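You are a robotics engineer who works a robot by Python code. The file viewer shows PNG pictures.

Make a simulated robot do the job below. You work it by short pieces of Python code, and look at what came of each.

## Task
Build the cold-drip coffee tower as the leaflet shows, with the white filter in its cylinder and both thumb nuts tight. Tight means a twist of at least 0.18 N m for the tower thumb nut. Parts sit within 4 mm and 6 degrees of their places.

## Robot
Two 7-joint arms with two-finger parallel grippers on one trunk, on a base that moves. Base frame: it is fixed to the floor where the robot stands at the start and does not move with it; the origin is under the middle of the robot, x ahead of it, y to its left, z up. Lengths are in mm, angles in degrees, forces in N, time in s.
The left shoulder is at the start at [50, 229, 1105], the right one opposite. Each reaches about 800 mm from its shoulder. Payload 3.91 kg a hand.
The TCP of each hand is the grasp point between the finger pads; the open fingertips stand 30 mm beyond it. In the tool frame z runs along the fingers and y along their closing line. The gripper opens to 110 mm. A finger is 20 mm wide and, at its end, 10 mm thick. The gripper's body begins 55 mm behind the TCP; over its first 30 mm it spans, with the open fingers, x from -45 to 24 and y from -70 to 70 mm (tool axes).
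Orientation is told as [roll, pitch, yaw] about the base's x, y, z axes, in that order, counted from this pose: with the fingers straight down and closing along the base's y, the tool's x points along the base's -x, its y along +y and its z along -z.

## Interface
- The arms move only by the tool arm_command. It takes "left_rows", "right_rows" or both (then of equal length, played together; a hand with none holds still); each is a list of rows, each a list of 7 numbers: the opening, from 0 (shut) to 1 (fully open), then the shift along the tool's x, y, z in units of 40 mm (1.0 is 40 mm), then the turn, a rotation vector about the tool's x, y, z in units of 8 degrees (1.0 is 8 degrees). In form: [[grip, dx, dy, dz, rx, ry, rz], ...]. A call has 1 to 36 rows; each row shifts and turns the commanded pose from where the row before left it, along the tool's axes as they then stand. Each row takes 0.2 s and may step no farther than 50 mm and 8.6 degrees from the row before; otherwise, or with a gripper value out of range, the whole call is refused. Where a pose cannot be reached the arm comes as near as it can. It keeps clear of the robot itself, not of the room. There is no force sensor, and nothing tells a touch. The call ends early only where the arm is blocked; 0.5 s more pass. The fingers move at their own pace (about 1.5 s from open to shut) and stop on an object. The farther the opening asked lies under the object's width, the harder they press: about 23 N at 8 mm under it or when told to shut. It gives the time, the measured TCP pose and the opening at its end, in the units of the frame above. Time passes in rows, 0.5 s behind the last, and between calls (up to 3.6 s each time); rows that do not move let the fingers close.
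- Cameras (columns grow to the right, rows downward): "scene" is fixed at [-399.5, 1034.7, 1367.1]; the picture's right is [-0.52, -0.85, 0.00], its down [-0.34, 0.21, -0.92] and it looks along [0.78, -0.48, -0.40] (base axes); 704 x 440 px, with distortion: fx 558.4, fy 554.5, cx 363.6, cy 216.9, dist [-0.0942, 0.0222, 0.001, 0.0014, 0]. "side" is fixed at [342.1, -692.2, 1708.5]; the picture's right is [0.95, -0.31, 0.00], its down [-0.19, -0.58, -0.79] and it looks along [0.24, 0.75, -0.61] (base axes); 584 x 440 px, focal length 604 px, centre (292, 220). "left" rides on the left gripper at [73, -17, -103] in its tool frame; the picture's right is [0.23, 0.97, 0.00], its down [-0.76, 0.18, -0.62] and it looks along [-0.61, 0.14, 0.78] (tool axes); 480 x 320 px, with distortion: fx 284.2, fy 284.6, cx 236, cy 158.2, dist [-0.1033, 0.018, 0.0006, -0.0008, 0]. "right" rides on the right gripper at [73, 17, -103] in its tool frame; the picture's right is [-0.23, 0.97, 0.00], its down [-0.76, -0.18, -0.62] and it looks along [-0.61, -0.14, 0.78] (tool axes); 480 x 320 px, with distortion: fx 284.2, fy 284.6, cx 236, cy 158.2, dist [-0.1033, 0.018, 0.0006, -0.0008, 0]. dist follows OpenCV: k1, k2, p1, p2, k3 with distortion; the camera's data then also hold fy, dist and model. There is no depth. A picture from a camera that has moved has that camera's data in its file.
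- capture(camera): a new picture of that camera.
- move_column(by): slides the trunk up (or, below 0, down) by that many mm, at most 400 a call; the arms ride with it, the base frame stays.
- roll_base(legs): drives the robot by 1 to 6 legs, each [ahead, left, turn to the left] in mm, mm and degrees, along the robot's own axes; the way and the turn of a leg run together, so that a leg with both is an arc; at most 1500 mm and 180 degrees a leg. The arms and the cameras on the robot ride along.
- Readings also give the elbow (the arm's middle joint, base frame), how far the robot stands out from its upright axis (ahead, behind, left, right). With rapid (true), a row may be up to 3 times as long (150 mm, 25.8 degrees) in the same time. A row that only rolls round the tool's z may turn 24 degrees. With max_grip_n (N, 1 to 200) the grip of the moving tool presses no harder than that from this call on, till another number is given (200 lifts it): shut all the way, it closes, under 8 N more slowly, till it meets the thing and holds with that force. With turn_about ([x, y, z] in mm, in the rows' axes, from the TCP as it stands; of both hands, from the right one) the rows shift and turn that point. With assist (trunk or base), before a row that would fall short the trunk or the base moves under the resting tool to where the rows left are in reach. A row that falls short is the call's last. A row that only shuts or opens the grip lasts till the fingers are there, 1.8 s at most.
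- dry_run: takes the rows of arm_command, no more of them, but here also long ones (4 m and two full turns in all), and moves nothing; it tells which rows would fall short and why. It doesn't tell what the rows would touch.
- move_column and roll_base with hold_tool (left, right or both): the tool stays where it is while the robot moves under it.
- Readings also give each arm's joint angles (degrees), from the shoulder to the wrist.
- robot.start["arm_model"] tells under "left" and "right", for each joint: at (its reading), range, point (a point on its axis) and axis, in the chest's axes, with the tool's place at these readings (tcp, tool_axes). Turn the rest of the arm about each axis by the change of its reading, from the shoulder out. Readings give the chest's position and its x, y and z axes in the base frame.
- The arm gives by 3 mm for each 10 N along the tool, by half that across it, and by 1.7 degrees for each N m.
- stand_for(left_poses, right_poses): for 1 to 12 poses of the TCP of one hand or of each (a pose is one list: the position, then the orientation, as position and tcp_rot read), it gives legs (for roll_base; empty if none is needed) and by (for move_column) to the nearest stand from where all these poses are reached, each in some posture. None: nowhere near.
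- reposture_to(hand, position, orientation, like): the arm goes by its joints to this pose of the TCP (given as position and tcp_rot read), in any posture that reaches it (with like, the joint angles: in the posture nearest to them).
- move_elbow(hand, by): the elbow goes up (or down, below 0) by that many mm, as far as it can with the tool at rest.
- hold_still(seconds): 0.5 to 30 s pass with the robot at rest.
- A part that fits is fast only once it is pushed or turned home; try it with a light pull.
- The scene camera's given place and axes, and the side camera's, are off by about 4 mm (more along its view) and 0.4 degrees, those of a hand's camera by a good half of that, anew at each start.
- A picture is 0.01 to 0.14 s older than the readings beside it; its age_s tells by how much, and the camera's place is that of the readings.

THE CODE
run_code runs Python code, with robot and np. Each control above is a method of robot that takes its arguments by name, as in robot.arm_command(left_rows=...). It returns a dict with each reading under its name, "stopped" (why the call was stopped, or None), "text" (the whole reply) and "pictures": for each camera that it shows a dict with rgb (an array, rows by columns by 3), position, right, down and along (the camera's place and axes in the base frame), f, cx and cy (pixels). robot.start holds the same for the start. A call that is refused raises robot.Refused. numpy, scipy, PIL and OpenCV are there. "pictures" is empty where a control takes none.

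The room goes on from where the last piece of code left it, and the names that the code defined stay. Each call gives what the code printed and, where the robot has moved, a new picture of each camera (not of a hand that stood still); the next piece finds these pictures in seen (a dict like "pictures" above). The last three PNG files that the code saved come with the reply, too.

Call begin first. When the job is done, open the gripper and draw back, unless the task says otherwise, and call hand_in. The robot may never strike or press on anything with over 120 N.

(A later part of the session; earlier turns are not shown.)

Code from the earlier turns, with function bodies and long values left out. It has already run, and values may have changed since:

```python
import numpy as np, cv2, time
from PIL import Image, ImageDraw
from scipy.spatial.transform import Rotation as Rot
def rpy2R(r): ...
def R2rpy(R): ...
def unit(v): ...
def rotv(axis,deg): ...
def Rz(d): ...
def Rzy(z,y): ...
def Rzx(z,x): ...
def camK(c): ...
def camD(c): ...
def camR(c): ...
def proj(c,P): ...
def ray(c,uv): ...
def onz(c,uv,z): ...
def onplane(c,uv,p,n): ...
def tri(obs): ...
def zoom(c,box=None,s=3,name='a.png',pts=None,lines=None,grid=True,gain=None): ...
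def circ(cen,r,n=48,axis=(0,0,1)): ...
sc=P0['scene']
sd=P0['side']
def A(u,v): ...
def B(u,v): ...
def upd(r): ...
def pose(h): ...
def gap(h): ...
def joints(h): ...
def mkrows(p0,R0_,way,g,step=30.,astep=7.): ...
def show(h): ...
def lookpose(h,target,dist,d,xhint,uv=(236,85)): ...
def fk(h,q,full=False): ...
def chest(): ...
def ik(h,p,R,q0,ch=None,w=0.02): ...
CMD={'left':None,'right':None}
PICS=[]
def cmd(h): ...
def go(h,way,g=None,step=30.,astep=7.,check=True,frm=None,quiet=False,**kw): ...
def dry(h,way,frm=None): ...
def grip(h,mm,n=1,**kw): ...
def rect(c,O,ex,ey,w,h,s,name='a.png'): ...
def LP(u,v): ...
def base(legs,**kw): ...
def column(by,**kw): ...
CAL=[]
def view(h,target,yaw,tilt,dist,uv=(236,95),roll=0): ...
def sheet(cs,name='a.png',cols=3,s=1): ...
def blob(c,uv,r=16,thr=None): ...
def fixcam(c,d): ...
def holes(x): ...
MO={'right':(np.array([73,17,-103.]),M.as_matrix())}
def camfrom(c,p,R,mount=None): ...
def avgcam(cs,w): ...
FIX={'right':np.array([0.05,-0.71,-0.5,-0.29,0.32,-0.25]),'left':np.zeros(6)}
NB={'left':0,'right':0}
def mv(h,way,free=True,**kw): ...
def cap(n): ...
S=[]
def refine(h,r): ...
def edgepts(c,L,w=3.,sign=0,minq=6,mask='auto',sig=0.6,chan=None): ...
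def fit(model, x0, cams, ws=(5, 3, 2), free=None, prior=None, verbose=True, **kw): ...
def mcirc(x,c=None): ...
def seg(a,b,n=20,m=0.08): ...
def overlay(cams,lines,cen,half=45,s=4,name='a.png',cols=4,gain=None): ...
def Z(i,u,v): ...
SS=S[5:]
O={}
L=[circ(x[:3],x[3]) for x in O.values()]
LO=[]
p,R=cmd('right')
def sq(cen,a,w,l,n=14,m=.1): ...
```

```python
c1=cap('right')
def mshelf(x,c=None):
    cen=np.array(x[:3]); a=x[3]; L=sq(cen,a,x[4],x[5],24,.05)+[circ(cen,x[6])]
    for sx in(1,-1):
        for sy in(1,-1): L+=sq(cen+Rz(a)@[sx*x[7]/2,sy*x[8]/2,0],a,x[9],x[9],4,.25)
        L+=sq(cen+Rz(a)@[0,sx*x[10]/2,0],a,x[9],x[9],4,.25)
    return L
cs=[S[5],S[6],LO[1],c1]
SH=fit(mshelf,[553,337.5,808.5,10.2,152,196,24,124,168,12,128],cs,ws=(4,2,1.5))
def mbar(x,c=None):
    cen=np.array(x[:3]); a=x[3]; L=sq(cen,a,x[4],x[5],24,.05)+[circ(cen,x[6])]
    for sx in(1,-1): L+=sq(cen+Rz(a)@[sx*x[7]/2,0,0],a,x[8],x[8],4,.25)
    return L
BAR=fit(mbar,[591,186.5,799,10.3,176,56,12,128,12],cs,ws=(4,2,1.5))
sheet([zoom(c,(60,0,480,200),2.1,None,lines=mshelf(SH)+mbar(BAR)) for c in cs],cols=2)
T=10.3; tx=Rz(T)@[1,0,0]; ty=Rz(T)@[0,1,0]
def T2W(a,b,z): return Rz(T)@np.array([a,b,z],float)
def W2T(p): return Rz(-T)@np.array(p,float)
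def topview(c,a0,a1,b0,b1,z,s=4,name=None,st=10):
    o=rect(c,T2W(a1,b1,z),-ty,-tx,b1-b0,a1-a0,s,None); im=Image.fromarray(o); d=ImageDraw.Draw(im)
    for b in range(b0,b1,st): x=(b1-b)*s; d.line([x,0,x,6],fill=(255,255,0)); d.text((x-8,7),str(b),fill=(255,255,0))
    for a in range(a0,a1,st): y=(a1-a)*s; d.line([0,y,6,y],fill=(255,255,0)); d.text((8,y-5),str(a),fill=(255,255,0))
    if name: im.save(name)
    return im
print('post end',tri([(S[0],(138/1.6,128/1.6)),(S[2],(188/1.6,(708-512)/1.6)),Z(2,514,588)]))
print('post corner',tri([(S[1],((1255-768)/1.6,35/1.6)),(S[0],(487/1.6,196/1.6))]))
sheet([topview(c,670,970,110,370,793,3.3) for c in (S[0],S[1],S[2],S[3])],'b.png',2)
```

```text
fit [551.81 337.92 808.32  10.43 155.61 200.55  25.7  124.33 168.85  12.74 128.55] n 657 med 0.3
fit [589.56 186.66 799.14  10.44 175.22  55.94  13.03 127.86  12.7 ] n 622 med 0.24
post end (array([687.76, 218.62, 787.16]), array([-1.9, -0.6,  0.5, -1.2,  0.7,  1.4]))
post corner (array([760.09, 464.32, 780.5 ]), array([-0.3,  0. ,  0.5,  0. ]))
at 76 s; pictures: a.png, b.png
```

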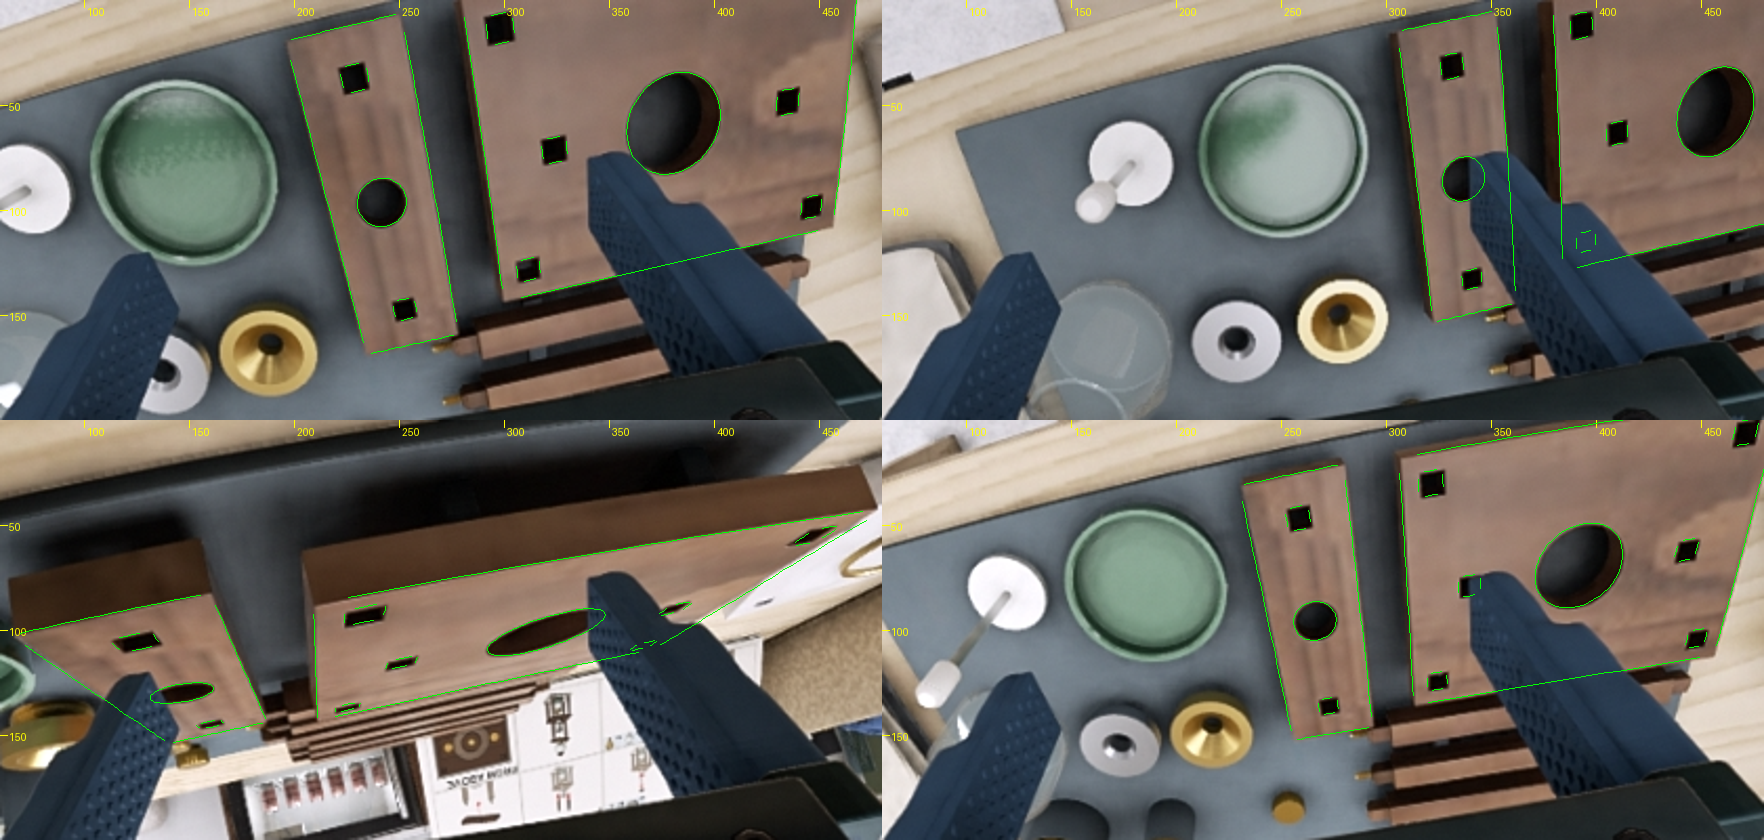

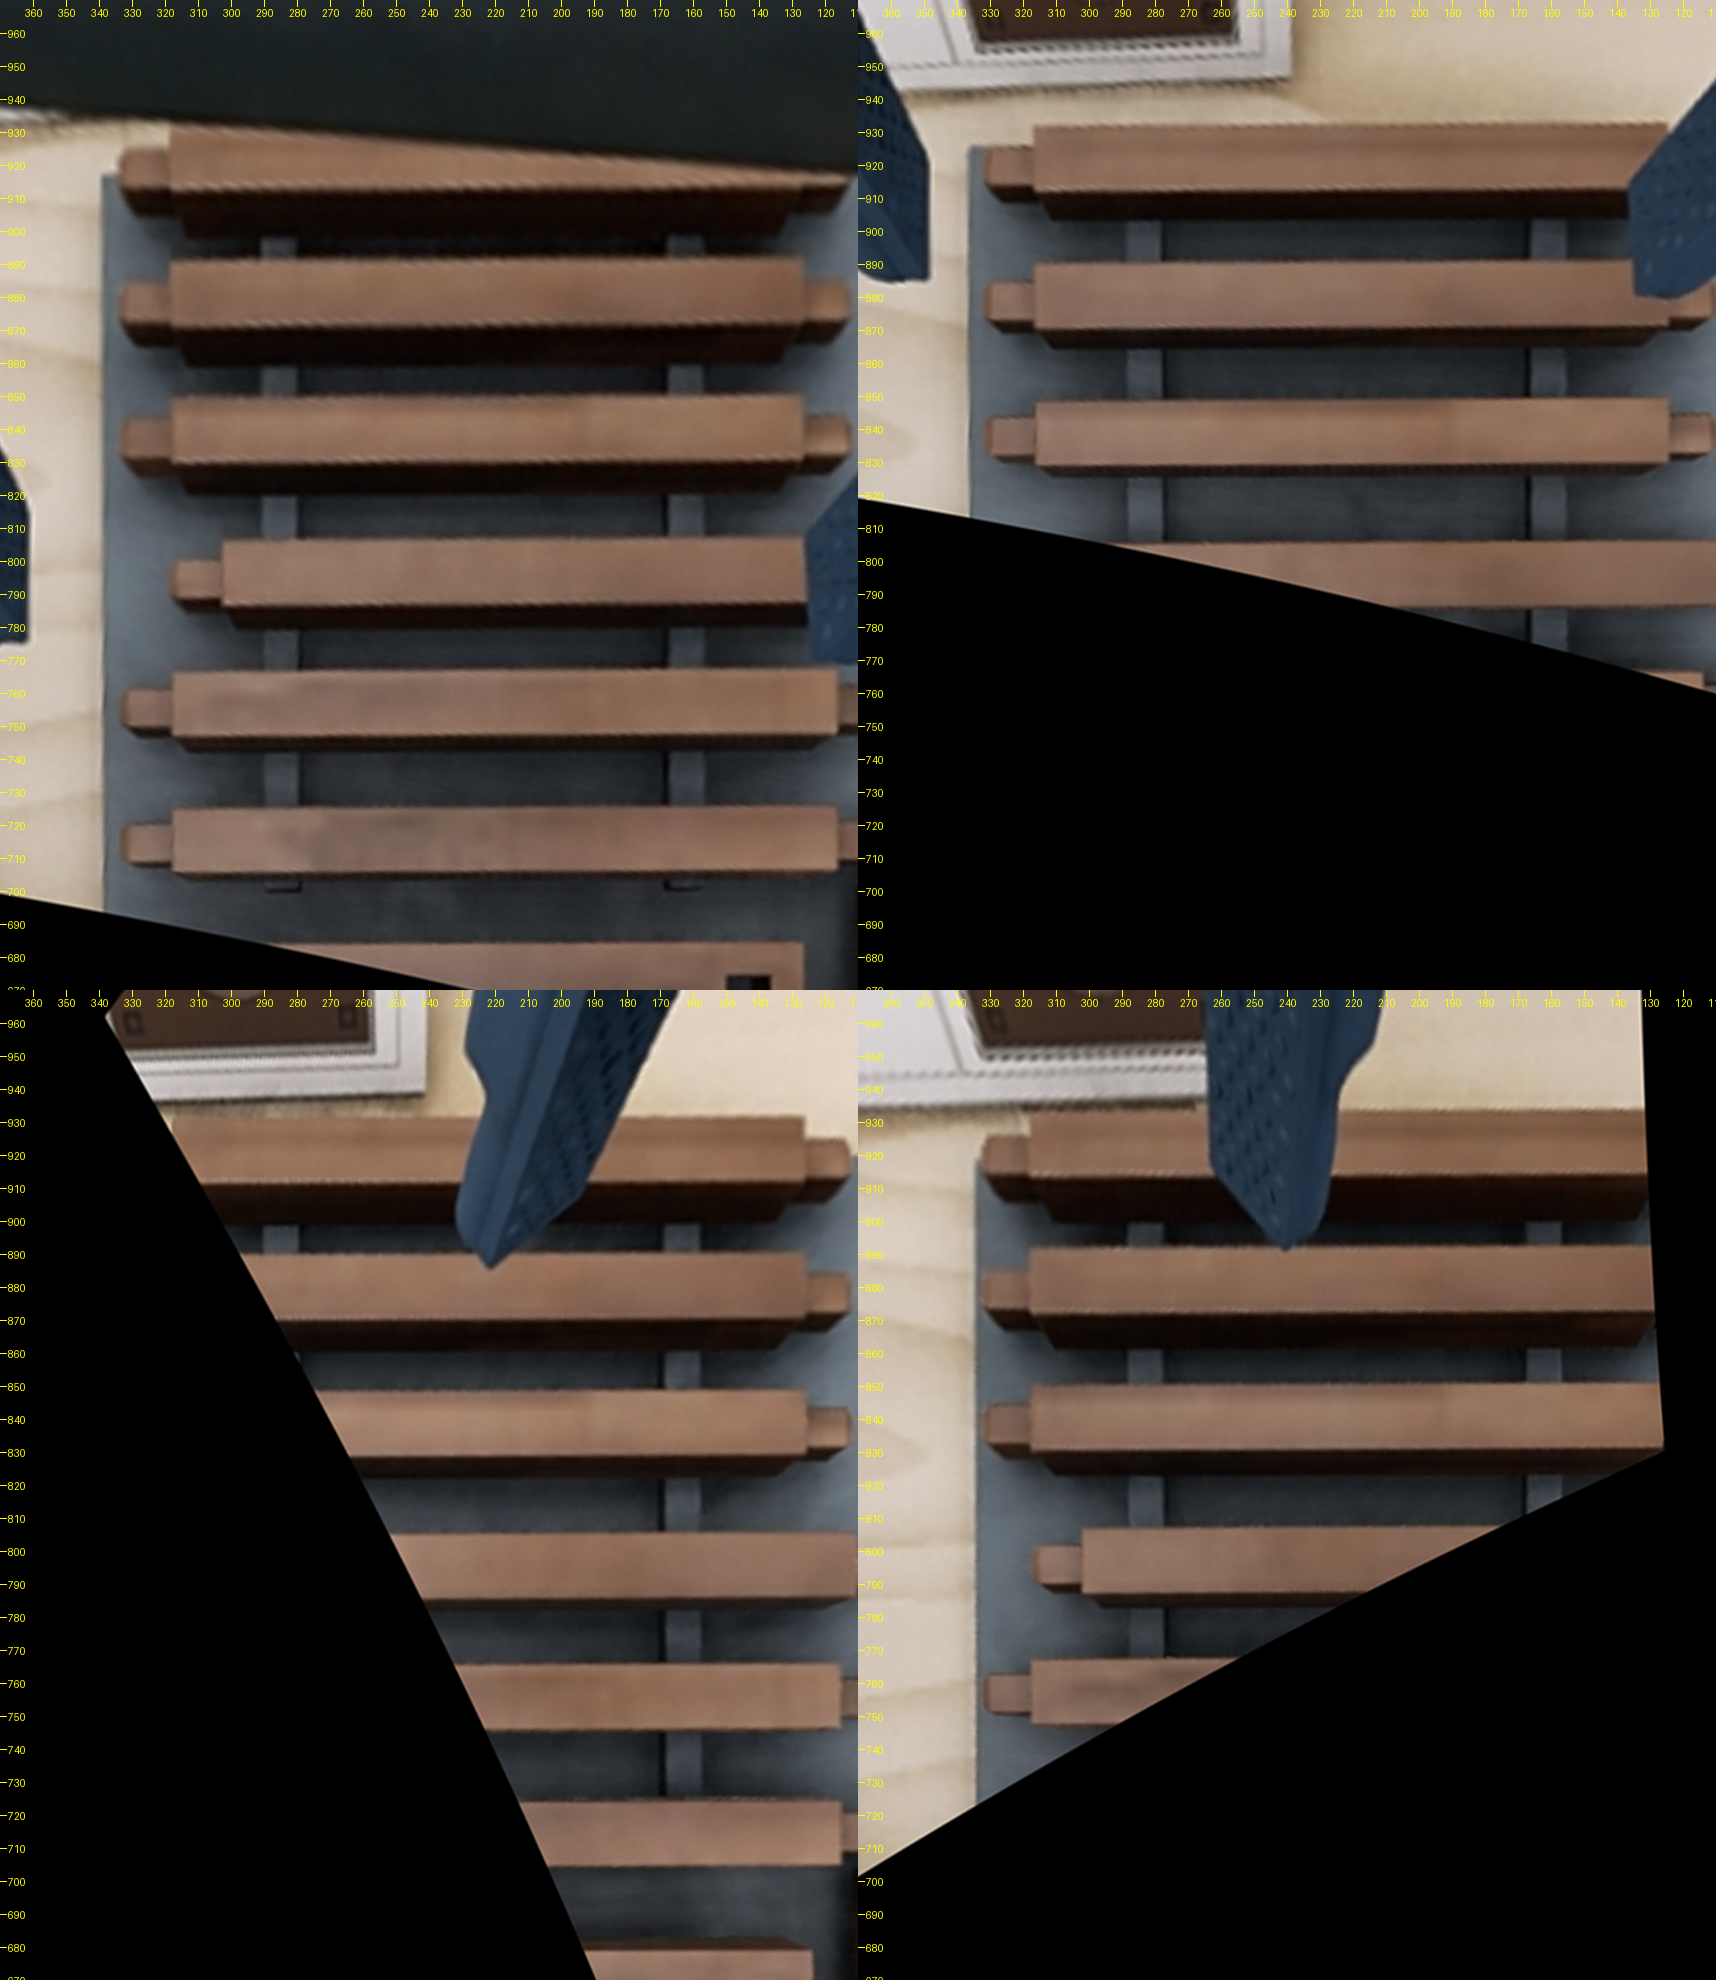

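```python
CS=[fixcam(avgcam([c,camfrom(c,*c['tcp']),camfrom(c,*c['cmd'])],(1,1,1)),FIX['right']) for c in CAL]
def mbase(x,c=None):
    cen=np.array(x[:3]); a=x[3]; L=sq(cen,a,x[4],x[5],24,.05)
    for sx in(1,-1):
        for sy in(1,-1): L+=sq(cen+Rz(a)@[sx*x[6]/2,sy*x[7]/2,0],a,x[8],x[8],4,.25)
    return L
BS=fit(mbase,[528.8,612.1,785,33.3,160,205,124,168,12.7],CS,ws=(4,2,1.5))
ro=fit(mcirc,[528.8,612.1,788,55],CS,ws=(2,1.5),chan=[-1,0,1],sign=0)
ri=fit(mcirc,[528.8,612.1,788,50.5],CS,ws=(2,1.5),chan=[-1,0,1],sign=0)
co=fit(mcirc,[570.5,82,784,50],[S[5],S[6],LO[0],LO[1],c1],ws=(1.5,1.2))
overlay([CS[2],CS[5],CS[9]],mbase(BS)+mcirc(ro)+mcirc(ri),ro[:3],80,3.6,'a.png')
def prof(cen,pts): return [circ([cen[0],cen[1],z],r) for z,r in pts]
sheet([zoom(LO[1],(0,50,130,180),6,None,lines=prof(co,[(co[2],co[3]),(762,co[3])])),zoom(LO[0],(120,0,250,130),6,None,lines=prof(co,[(co[2],co[3]),(768,44)]))],'b.png',2)
print('mat z',tri([Z(1,920,99),Z(4,95,1101),(c1,(44.5,65.5))]))
```

```text
fit [528.88 612.05 785.12  33.26 169.77 209.92 124.05 167.99  12.54] n 1185 med 0.24
fit [528.83 612.05 788.85  55.09] n 554 med 0.3
fit [528.9  612.   786.7   50.42] n 610 med 0.29
fit [570.52  81.86 783.93  48.48] n 159 med 0.39
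mat z (array([ 549.3 , -115.97,  763.55]), array([ 0. ,  0.3,  1.2, -1. , -1.6, -0.1]))
at 76 s; pictures: a.png, b.png
```

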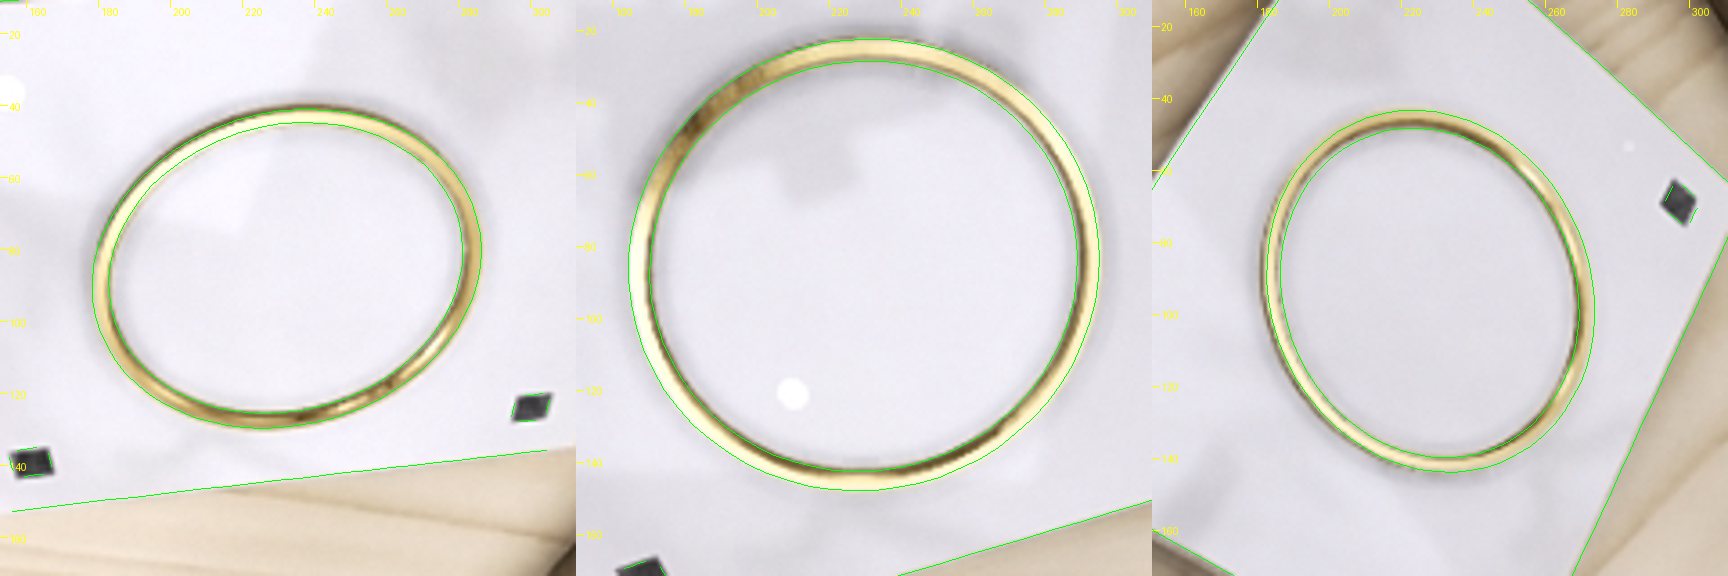

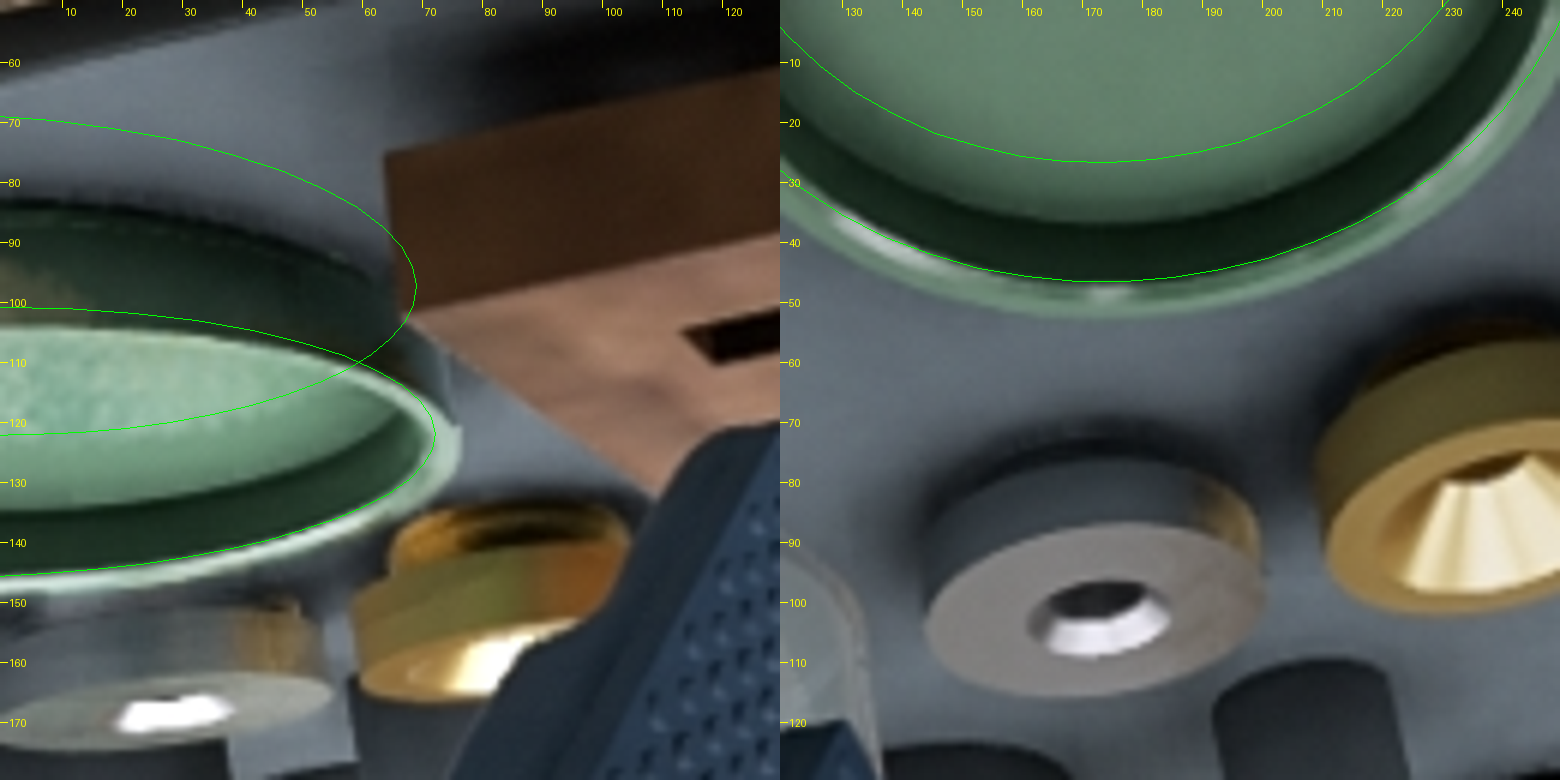

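```python
mv('right',[([480,100,1060],rpy2R([0,0,11.5]))])
base([[160,170,0]])
V=[]
for t,yaw,tilt,dist in [((571,82,780),11.5,15,270),((571,82,780),-30,40,260),((571,82,780),-70,55,250)]:
    p,R=view('right',t,yaw,tilt,dist); print(p,R2rpy(R), dry('right',[(p,R)]))
show('right')
```

```text
right at [ 480.6   99.4 1058.7] err [ 0.6 -0.6 -1.3] roterr [ 0.24 -0.16 -0.2 ] gap 110.1
base [173.2, 388.5, 11.6] None
[555.3   72.95 924.96] [ 6.22 10.55 11.5 ] every row is in reach
[507.15 112.24 896.45] [  6.22 -14.45 -30.  ] right hand would fall short: row 7, 8, 9 (row 7: joint 4 at its end (1 is at the shoulder); short by 7.0 mm and 1.0 degrees; the last pose is in reach with the trunk moved by 100.0 mm; with assist the robot looks for a place from which the rows are in reach)
[534.84 164.58 868.53] [  6.22 -29.45 -70.  ] every row is in reach
right pos [602.2, 296.7, 1059.2] rot [0.1, -0.1, 11.6] gap 110.1 q [106.2, 45.4, -82.8, 109.4, -72.7, 103.4, -113.2] elb [522.1, 15.6, 1171.8] t 79.7
at 80 s; pictures: scene, right, left, side
```

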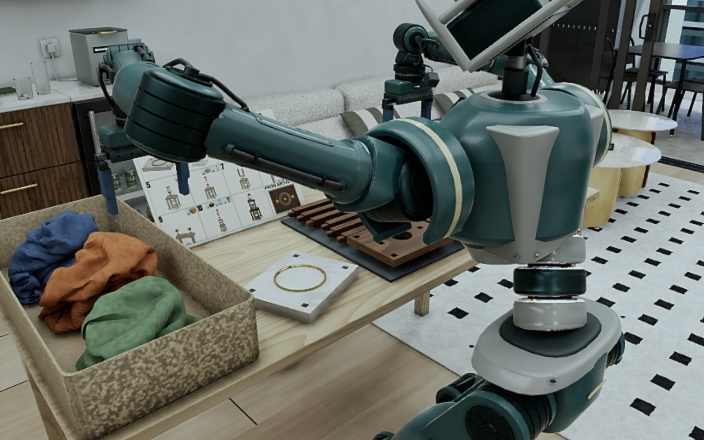

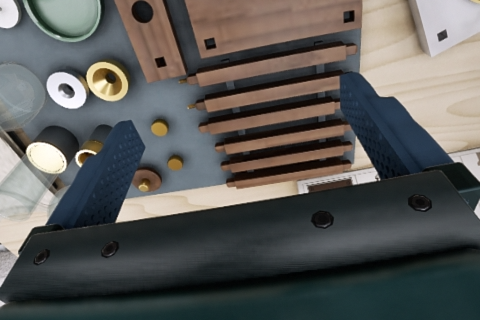

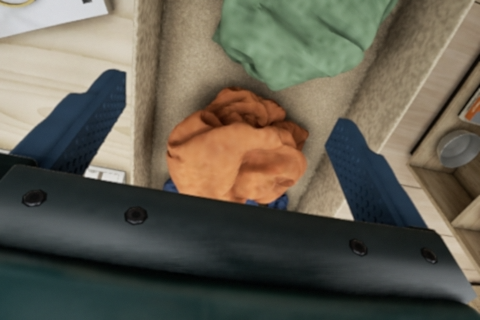

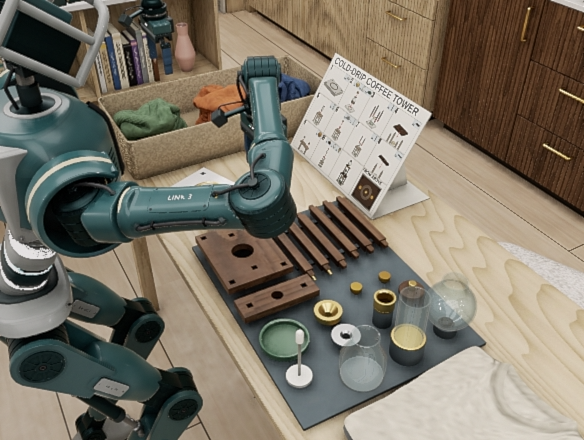

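```python
column(100)
V=[]
for t,yaw,tilt,dist in [((571,82,780),11.5,15,310),((571,82,780),-50,35,270),((571,82,780),-80,52,250)]:
    p,R=view('right',t,yaw,tilt,dist)
    try:
        mv('right',[(p,R)]); V.append(cap('right'))
    except RuntimeError as e: print(yaw,tilt,str(e)[:250])
show('right')
def boxl(p,R,x0,x1,y0,y1,z0,z1):
    L=[]
    for z in(z0,z1): L.append([p+R@[x,y,z] for x,y in[(x0,y0),(x1,y0),(x1,y1),(x0,y1),(x0,y0)]])
    for x,y in[(x0,y0),(x1,y0),(x1,y1),(x0,y1)]: L.append([p+R@[x,y,z0],p+R@[x,y,z1]])
    return L
pr,Rr=np.array([479.1,-24.9,1074.1]),rpy2R([0,0,0]); pl,Rl=np.array([406.3,433.3,1064.1]),rpy2R([0,0,0])
sheet([zoom(sd,(160,130,300,330),4.5,None,lines=boxl(pr,Rr,-45,24,-70,70,-55,-85)+boxl(pr,Rr,-10,10,-65,65,0,30)+boxl(pr,Rr,63,83,7,27,-93,-113)),zoom(sc,(350,10,490,210),4.5,None,lines=boxl(pl,Rl,-45,24,-70,70,-55,-85)+boxl(pl,Rl,-10,10,-65,65,0,30)+boxl(pl,Rl,63,83,-7,-27,-93,-113))],'b.png',2)
overlay(V,prof([570.5,81.9],[(784,51),(768,50)]),[570.5,81.9,778],80,3.6,'a.png')
```

```text
chest [170.6, 387.2, 1205.6] None
right at [544.9  70.9 966.1] err [-0.25  0.02  2.5 ] roterr [-0.01 -0.05 -0.2 ] gap 110.1
right at [523.8 128.4 910.7] err [-0.55 -0.27  0.36] roterr [0.24 0.1  0.01] gap 110.1
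right at [548.8 164.5 872. ] err [-1.75 -0.42 -1.11] roterr [-0.05  0.01  0.19] gap 110.1
right pos [548.8, 164.5, 872.0] rot [6.2, -26.5, -79.8] gap 110.1 q [64.2, 58.6, -97.6, 127.4, -132.2, 99.6, -15.8] elb [474.8, -43.2, 1125.2] t 88.8
at 89 s; pictures: scene, right, left, side, b.png, a.png
```

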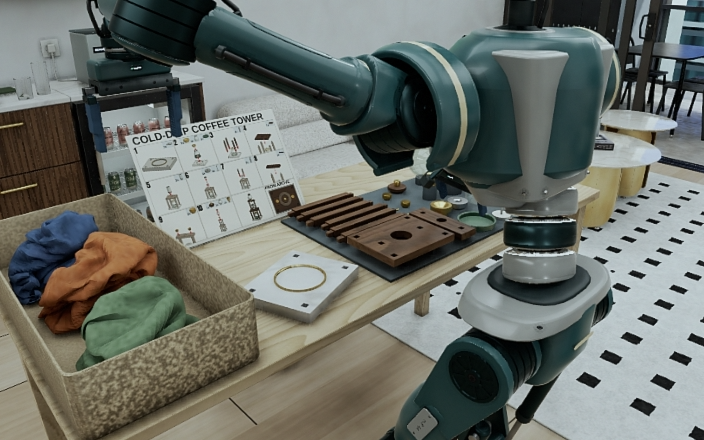

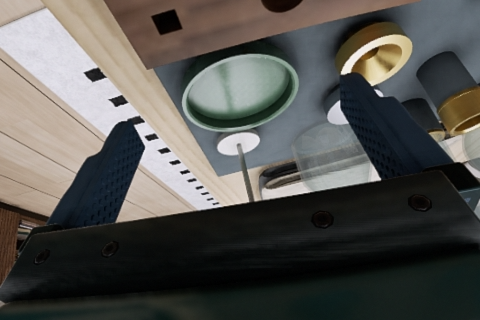

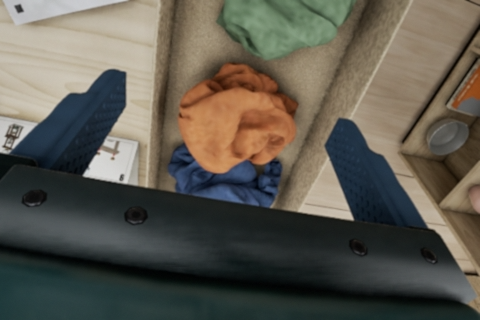

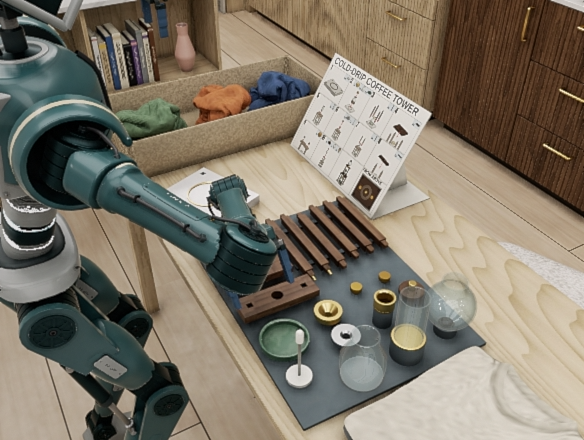

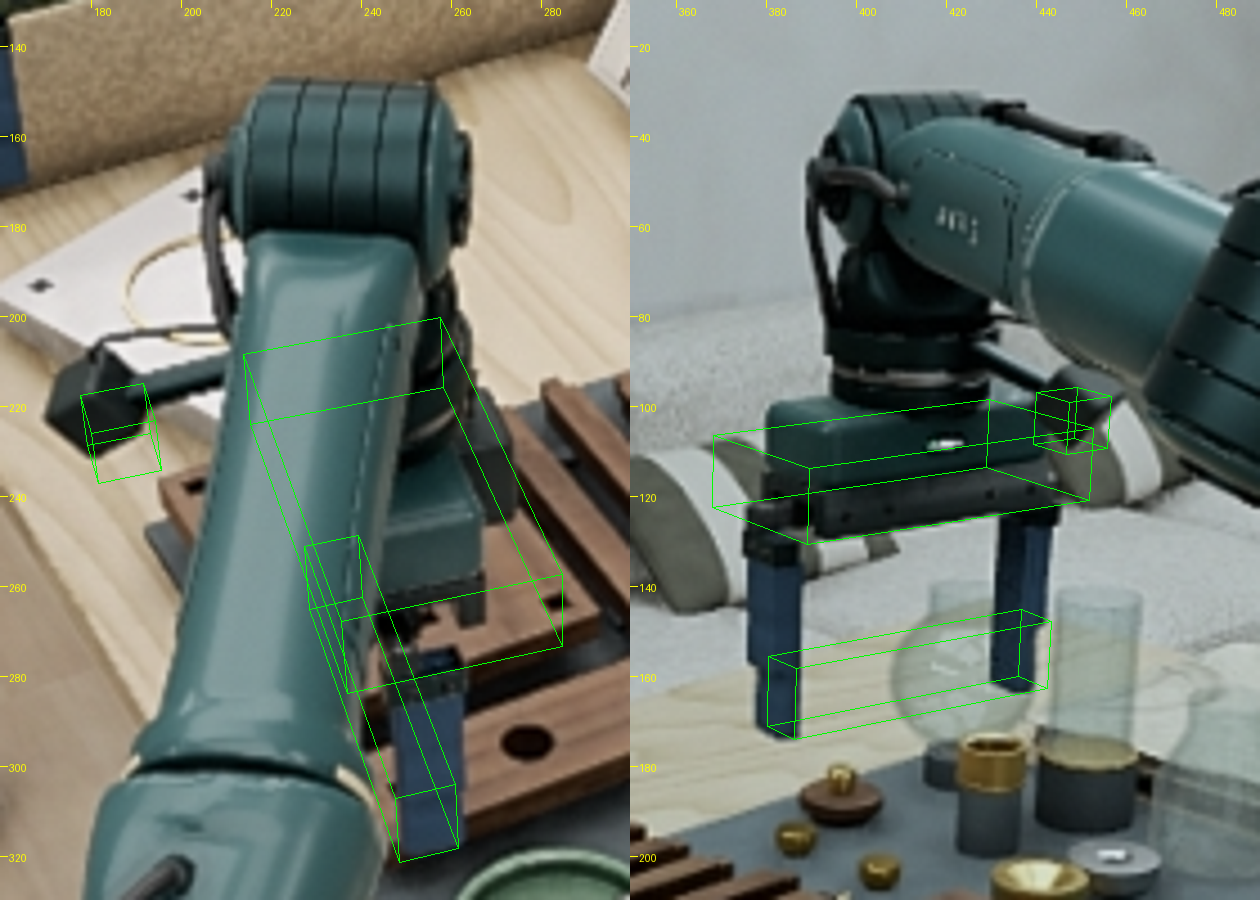

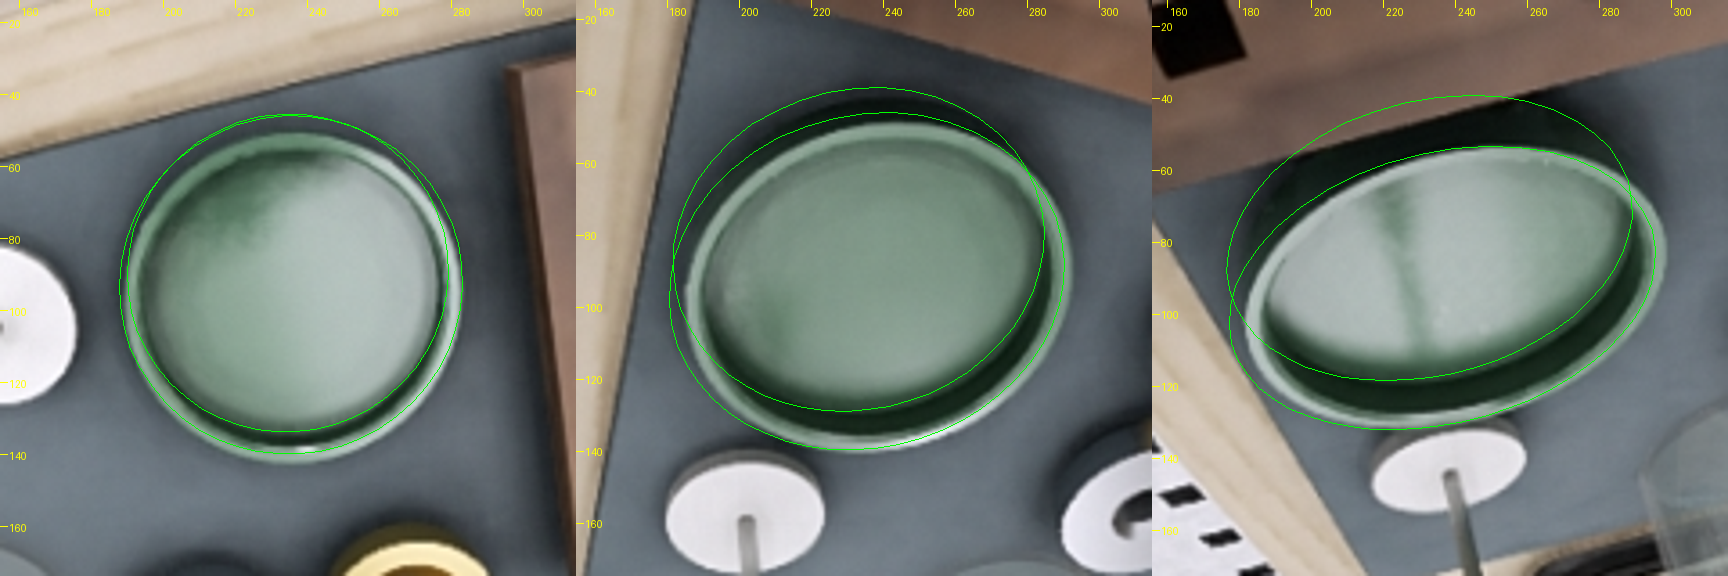

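```python
co=fit(mcirc,[574,83,784,50],V,ws=(3,2,1.5),chan=[0,1,0],sign=1)
co2=fit(mcirc,[574,83,784,50],V,ws=(3,2,1.5),chan=[0,1,0],sign=-1)
for n in('funnel','cap','fdisc'): print(n,O[n]); fit(mcirc,O[n]+[3,1,0,0],V,ws=(4,2,1.5))
overlay(V,prof(co,[(co[2],co[3]),(768,48)])+mcirc(co2),[570.5,81.9,778],80,3.6,'a.png')
for c in V: print(c['cmd'][0],c['tcp'][0],c['est'][0])
```

```text
fit [573.29  82.1  782.75  46.11] n 176 med 0.38
fit [573.83  82.1  784.33  50.15] n 183 med 0.18
funnel [679.24 116.05 794.49  29.22]
fit [679.77 117.01 793.84  29.25] n 108 med 0.12
cap [691.75  47.06 788.88  29.16]
fit [692.16  47.99 788.27  29.08] n 120 med 0.13
fdisc [574.97  -9.09 779.09  24.79]
fit [575.5   -8.88 777.68  24.92] n 183 med 0.14
[544.98  70.89 965.27] [544.9  70.9 966.1] [544.8   70.52 965.88]
[524.13 128.56 910.48] [523.8 128.4 910.7] [523.45 128.34 910.5 ]
[549.94 164.77 872.72] [548.8 164.5 872. ] [549.11 164.01 872.5 ]
at 89 s; pictures: a.png
```

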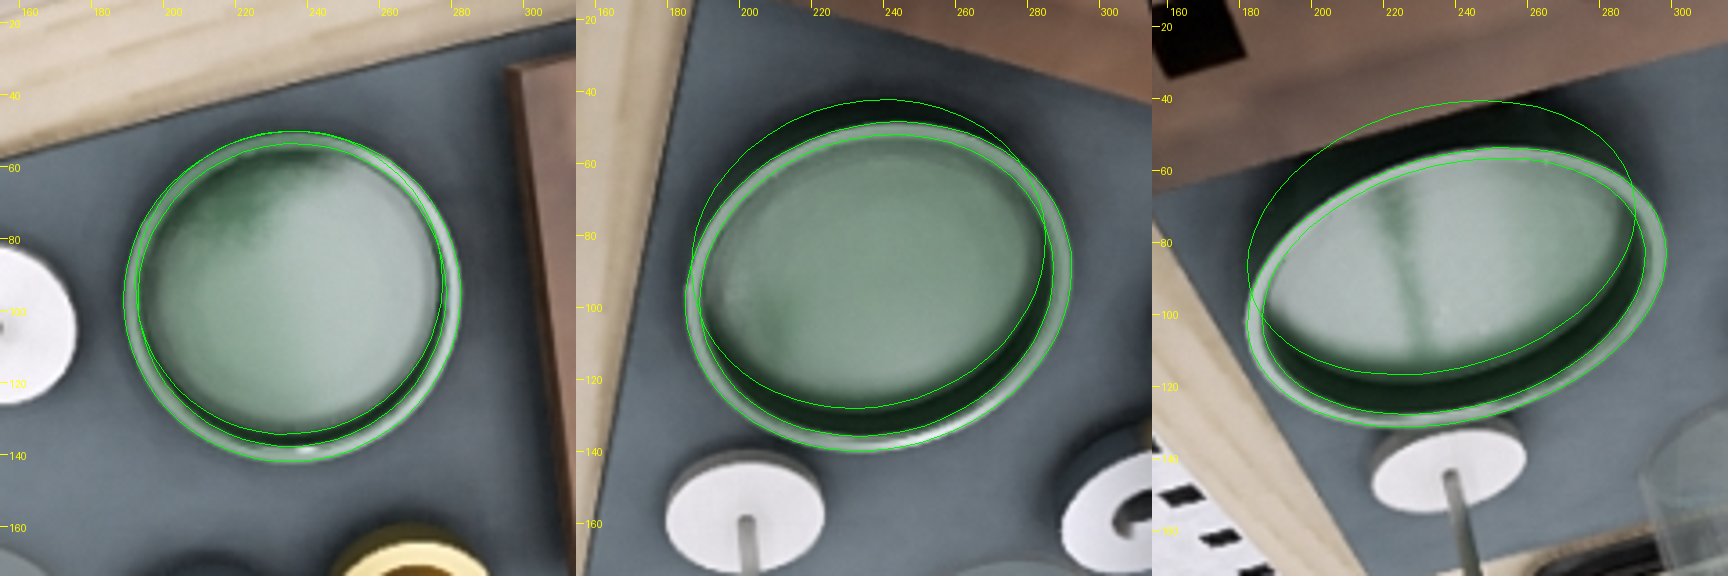

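```python
def down(yaw): return rpy2R([0,0,yaw])
CO=np.array([573.8,82.1,784.3]); Rg=down(-79)
p,R=cmd('right')
mv('right',[(p+[0,0,30],R),([574,100,900],Rg),([CO[0],CO[1],835],Rg,15)])
c=cap('right'); co3=fit(mcirc,co2,[c],ws=(3,2,1.5),chan=[0,1,0],sign=-1,free=[0,1,3])
p,R=c['est']
tips=[[p+R@[x,y,30] for x in(-10,10)] for y in(-55,55)]
zoom(c,(40,0,440,240),3.5,'a.png',lines=mcirc(co3)+tips+[[p+R@[10,y,30],p+R@[10,y,-20]] for y in(-55,55)]); show('right')
```

```text
right at [572.5  81.2 834.5] err [-1.3 -0.9 -0.5] roterr [-0.04 -0.31  0.1 ] gap 110.1
fit [573.17  82.06 784.33  50.13] n 59 med 0.09
right pos [572.5, 81.2, 834.5] rot [0.3, -0.1, -78.9] gap 110.1 q [59.3, 79.9, -92.1, 113.5, -109.5, 63.0, -51.0] elb [386.8, -109.0, 1167.3] t 91.2
at 91 s; pictures: scene, right, side, a.png
```

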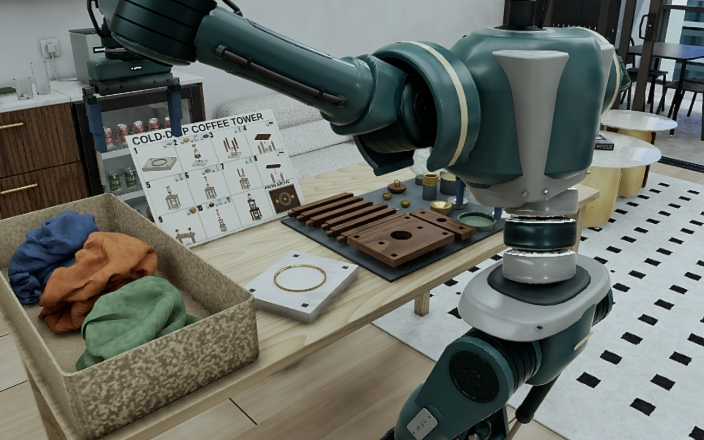

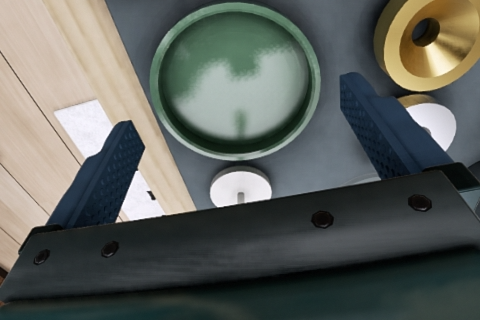

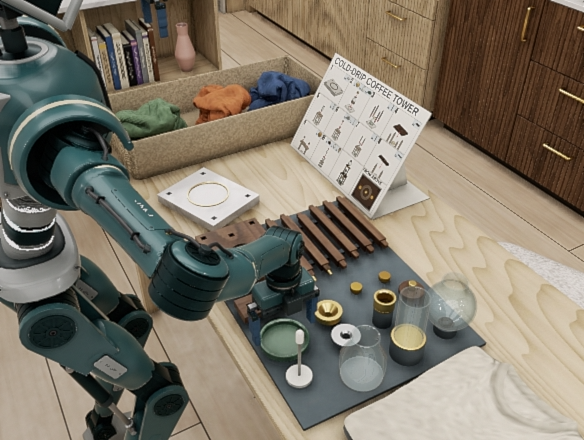

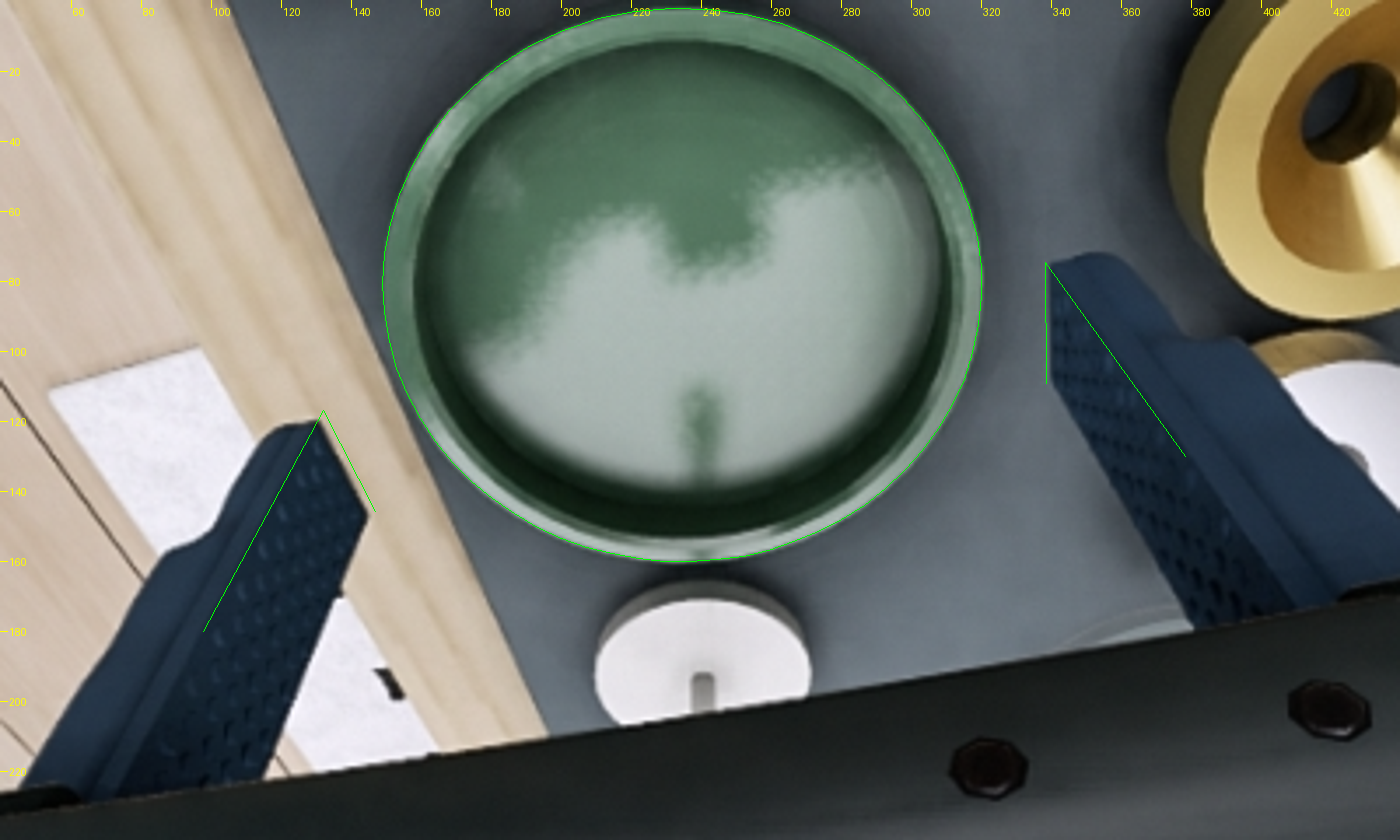

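```python
CO=np.array([573.4,82.1,784.3])
mv('right',[([CO[0],CO[1],804.5],Rg,10)])
grip('right',85,max_grip_n=18)
grip('right',85,n=2)
pg=cmd('right')
mv('right',[([CO[0],CO[1],830],Rg,10),([CO[0],CO[1]+20,900],Rg,25)])
def toolcam(c):
    o=dict(c); o.pop('_g',None); o['position']=MO[c['name']][0].copy(); o['right'],o['down'],o['along']=MO[c['name']][1].T
    return fixcam(o,FIX[c['name']])
c=cap('right'); ct=toolcam(c)
x=fit(mcirc,[0,0,20,50.1],[ct],ws=(4,2,1.5),chan=[0,1,0],sign=1,free=[0,1,2])
zoom(ct,(40,0,440,240),3,'a.png',lines=mcirc(x))
```

```text
right at [571.4  81.3 806.6] err [-2.  -0.8  2.1] roterr [0.14 0.33 0.  ] gap 110.1
  (pose estimate reset)
right gap 98.3 pos [571.4, 81.4, 806.6] 
right gap 98.2 pos [571.4, 81.4, 806.6] 
right at [576.5 104.1 898.7] err [ 3.1  2.  -1.3] roterr [-0.2  -0.04  0.  ] gap 98.2
  (pose estimate reset)
fit [ 0.78 -0.46 21.04 50.1 ] n 42 med 0.14
at 96 s; pictures: scene, right, side, a.png
```

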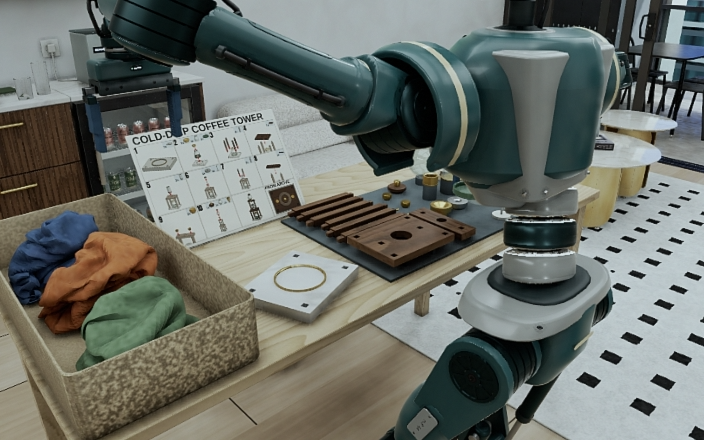

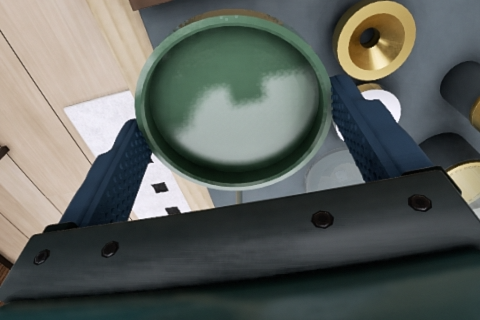

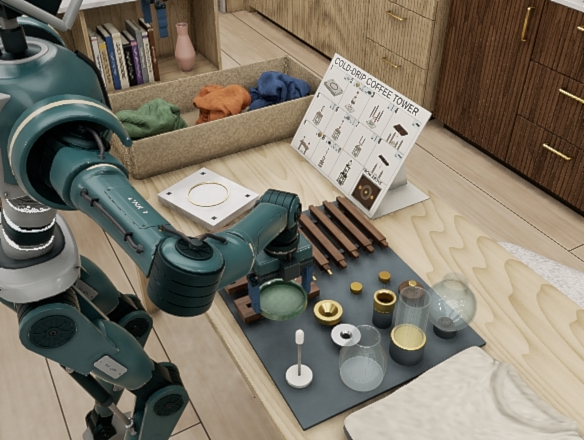

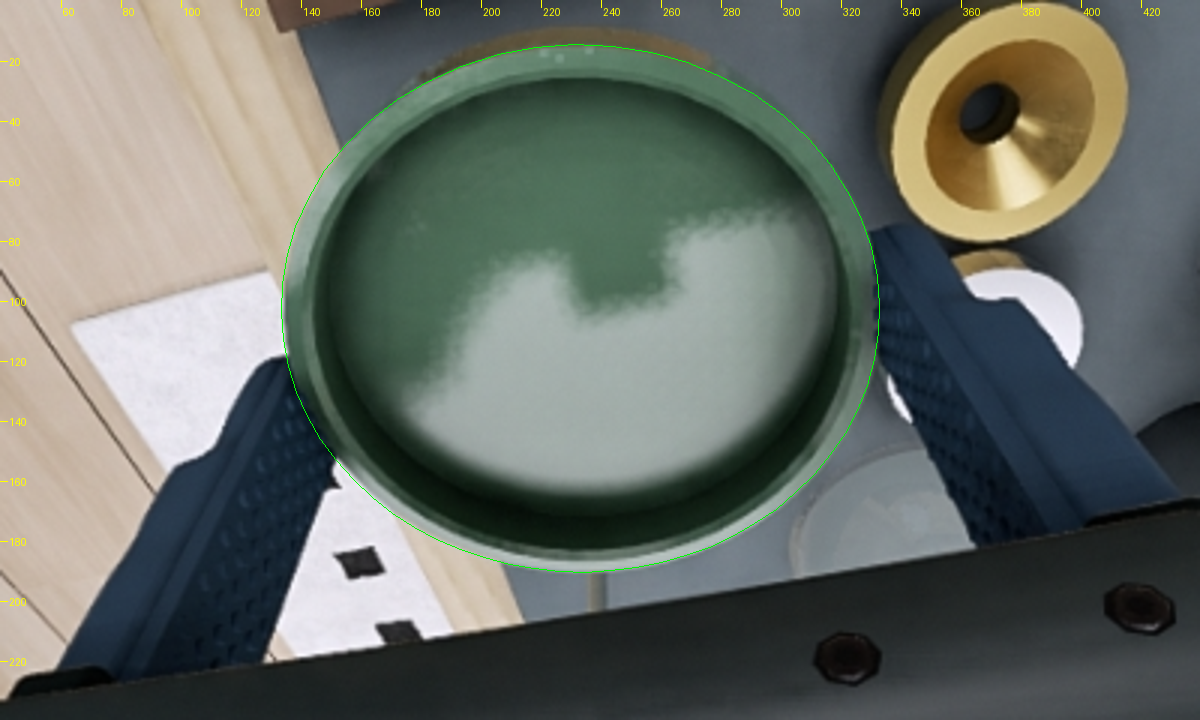

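```python
def blend(h,pm,Rm,kmin=0.2):
    p,R=CMD[h]; rv=Rot.from_matrix(Rm@R.T).as_rotvec()
    NB[h]+=1; k=max(kmin,1/(NB[h]+1))
    if np.linalg.norm(pm-p)>4.8 or np.degrees(np.linalg.norm(rv))>1.0: k=1; NB[h]=0; print('  (pose estimate reset)')
    CMD[h]=(p+k*(pm-p), Rot.from_rotvec(k*rv).as_matrix()@R)
def refine(h,r): blend(h,*pose(h))
LASTCAP={}
def cap(n,free=True):
    r=robot.capture(camera=n); c=r['pictures'][n]; c['name']=n
    if n in('left','right'):
        c['tcp']=pose(n); c['cmd']=cmd(n); raw=dict(c); del raw['rgb']
        Rc=camR(c)@MO[n][1].T; pc=c['position']-Rc@MO[n][0]; c['camtcp']=(pc,Rc)
        if CMD[n] is not None and free:
            if LASTCAP.get(n) is None or np.linalg.norm(LASTCAP[n]-pc)>1e-6: blend(n,pc,Rc)
            LASTCAP[n]=pc
            c=avgcam([c,camfrom(c,*c['tcp']),camfrom(c,*CMD[n])],(1,1,3))
        else: c=avgcam([c,camfrom(c,*c['tcp'])],(1,1))
        Rc=camR(c)@MO[n][1].T; c['est']=(c['position']-Rc@MO[n][0],Rc)
        c=fixcam(c,FIX[n]); c['raw']=raw
    PICS.append(c); return c
def handmask(c,polys=(),g=None):
    # mask of gripper (at opening g) and held things, polys: lists of tool-frame points
    ct=toolcam(c); m=np.ones((320,480),np.uint8); g=(gap(c['name']) if g is None else g)/2
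    body=[(0,262),(25,224),(440,166),(480,175),(480,320),(0,320)] if c['name']=='right' else [(0,160),(15,162),(440,226),(480,290),(480,320),(0,320)]
    cv2.fillPoly(m,[np.array(body)],0)
    P=[[(x,s*y,z) for x in(-11,11) for y,z in[(g-1,31),(g+10,31),(g-1,-55),(g+17,-55),(g+16,0)]] for s in(1,-1)]+list(polys)
    for q in P:
        q=proj(ct,np.array(q,float)); cv2.fillConvexPoly(m,cv2.convexHull(np.clip(q,-900,1400).astype(np.int32)),0)
    return cv2.erode(m,np.ones((5,5),np.uint8))
inh=np.array([0.8,-0.46,21.0])
Rp=down(-45)
mv('right',[([560,300,930],down(-65)),([529,612,900],Rp),([529,612,842],Rp,15)])
c=cap('right'); m=handmask(c,[np.r_[circ([0,0,21],52),circ([0,0,38],52)]])
b=fit(mbase,BS,[c],ws=(4,2,1.5),free=[0,1,3],mask=m)
x=fit(mcirc,[0,0,21,50.1],[toolcam(c)],ws=(3,2,1.5),chan=[0,1,0],free=[0,1,2])
p,R=c['est']; print('coaster centre',p+R@inh,'base',b[:3])
zoom(c,(0,0,480,240),3,'a.png',lines=mbase(b)+[circ([b[0],b[1],789],55)]); show('right')
```

```text
right at [527.1 610.9 843.6] err [-1.9 -1.1  1.6] roterr [ 0.07 -0.07  0.1 ] gap 98.2
fit [529.24 611.06 785.12  33.14 169.77 209.92 124.05 167.99  12.54] n 33 med 0.16
fit [ 0.61 -0.35 21.54 50.1 ] n 50 med 0.11
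coaster centre [526.72 611.49 821.66] base [529.24 611.06 785.12]
right pos [527.1, 610.9, 843.6] rot [0.1, 0.0, -44.9] gap 98.2 q [67.9, -12.9, -95.9, 64.4, -109.3, 80.2, -43.4] elb [517.9, 317.5, 1089.6] t 100.6
at 101 s; pictures: scene, right, side, a.png
```

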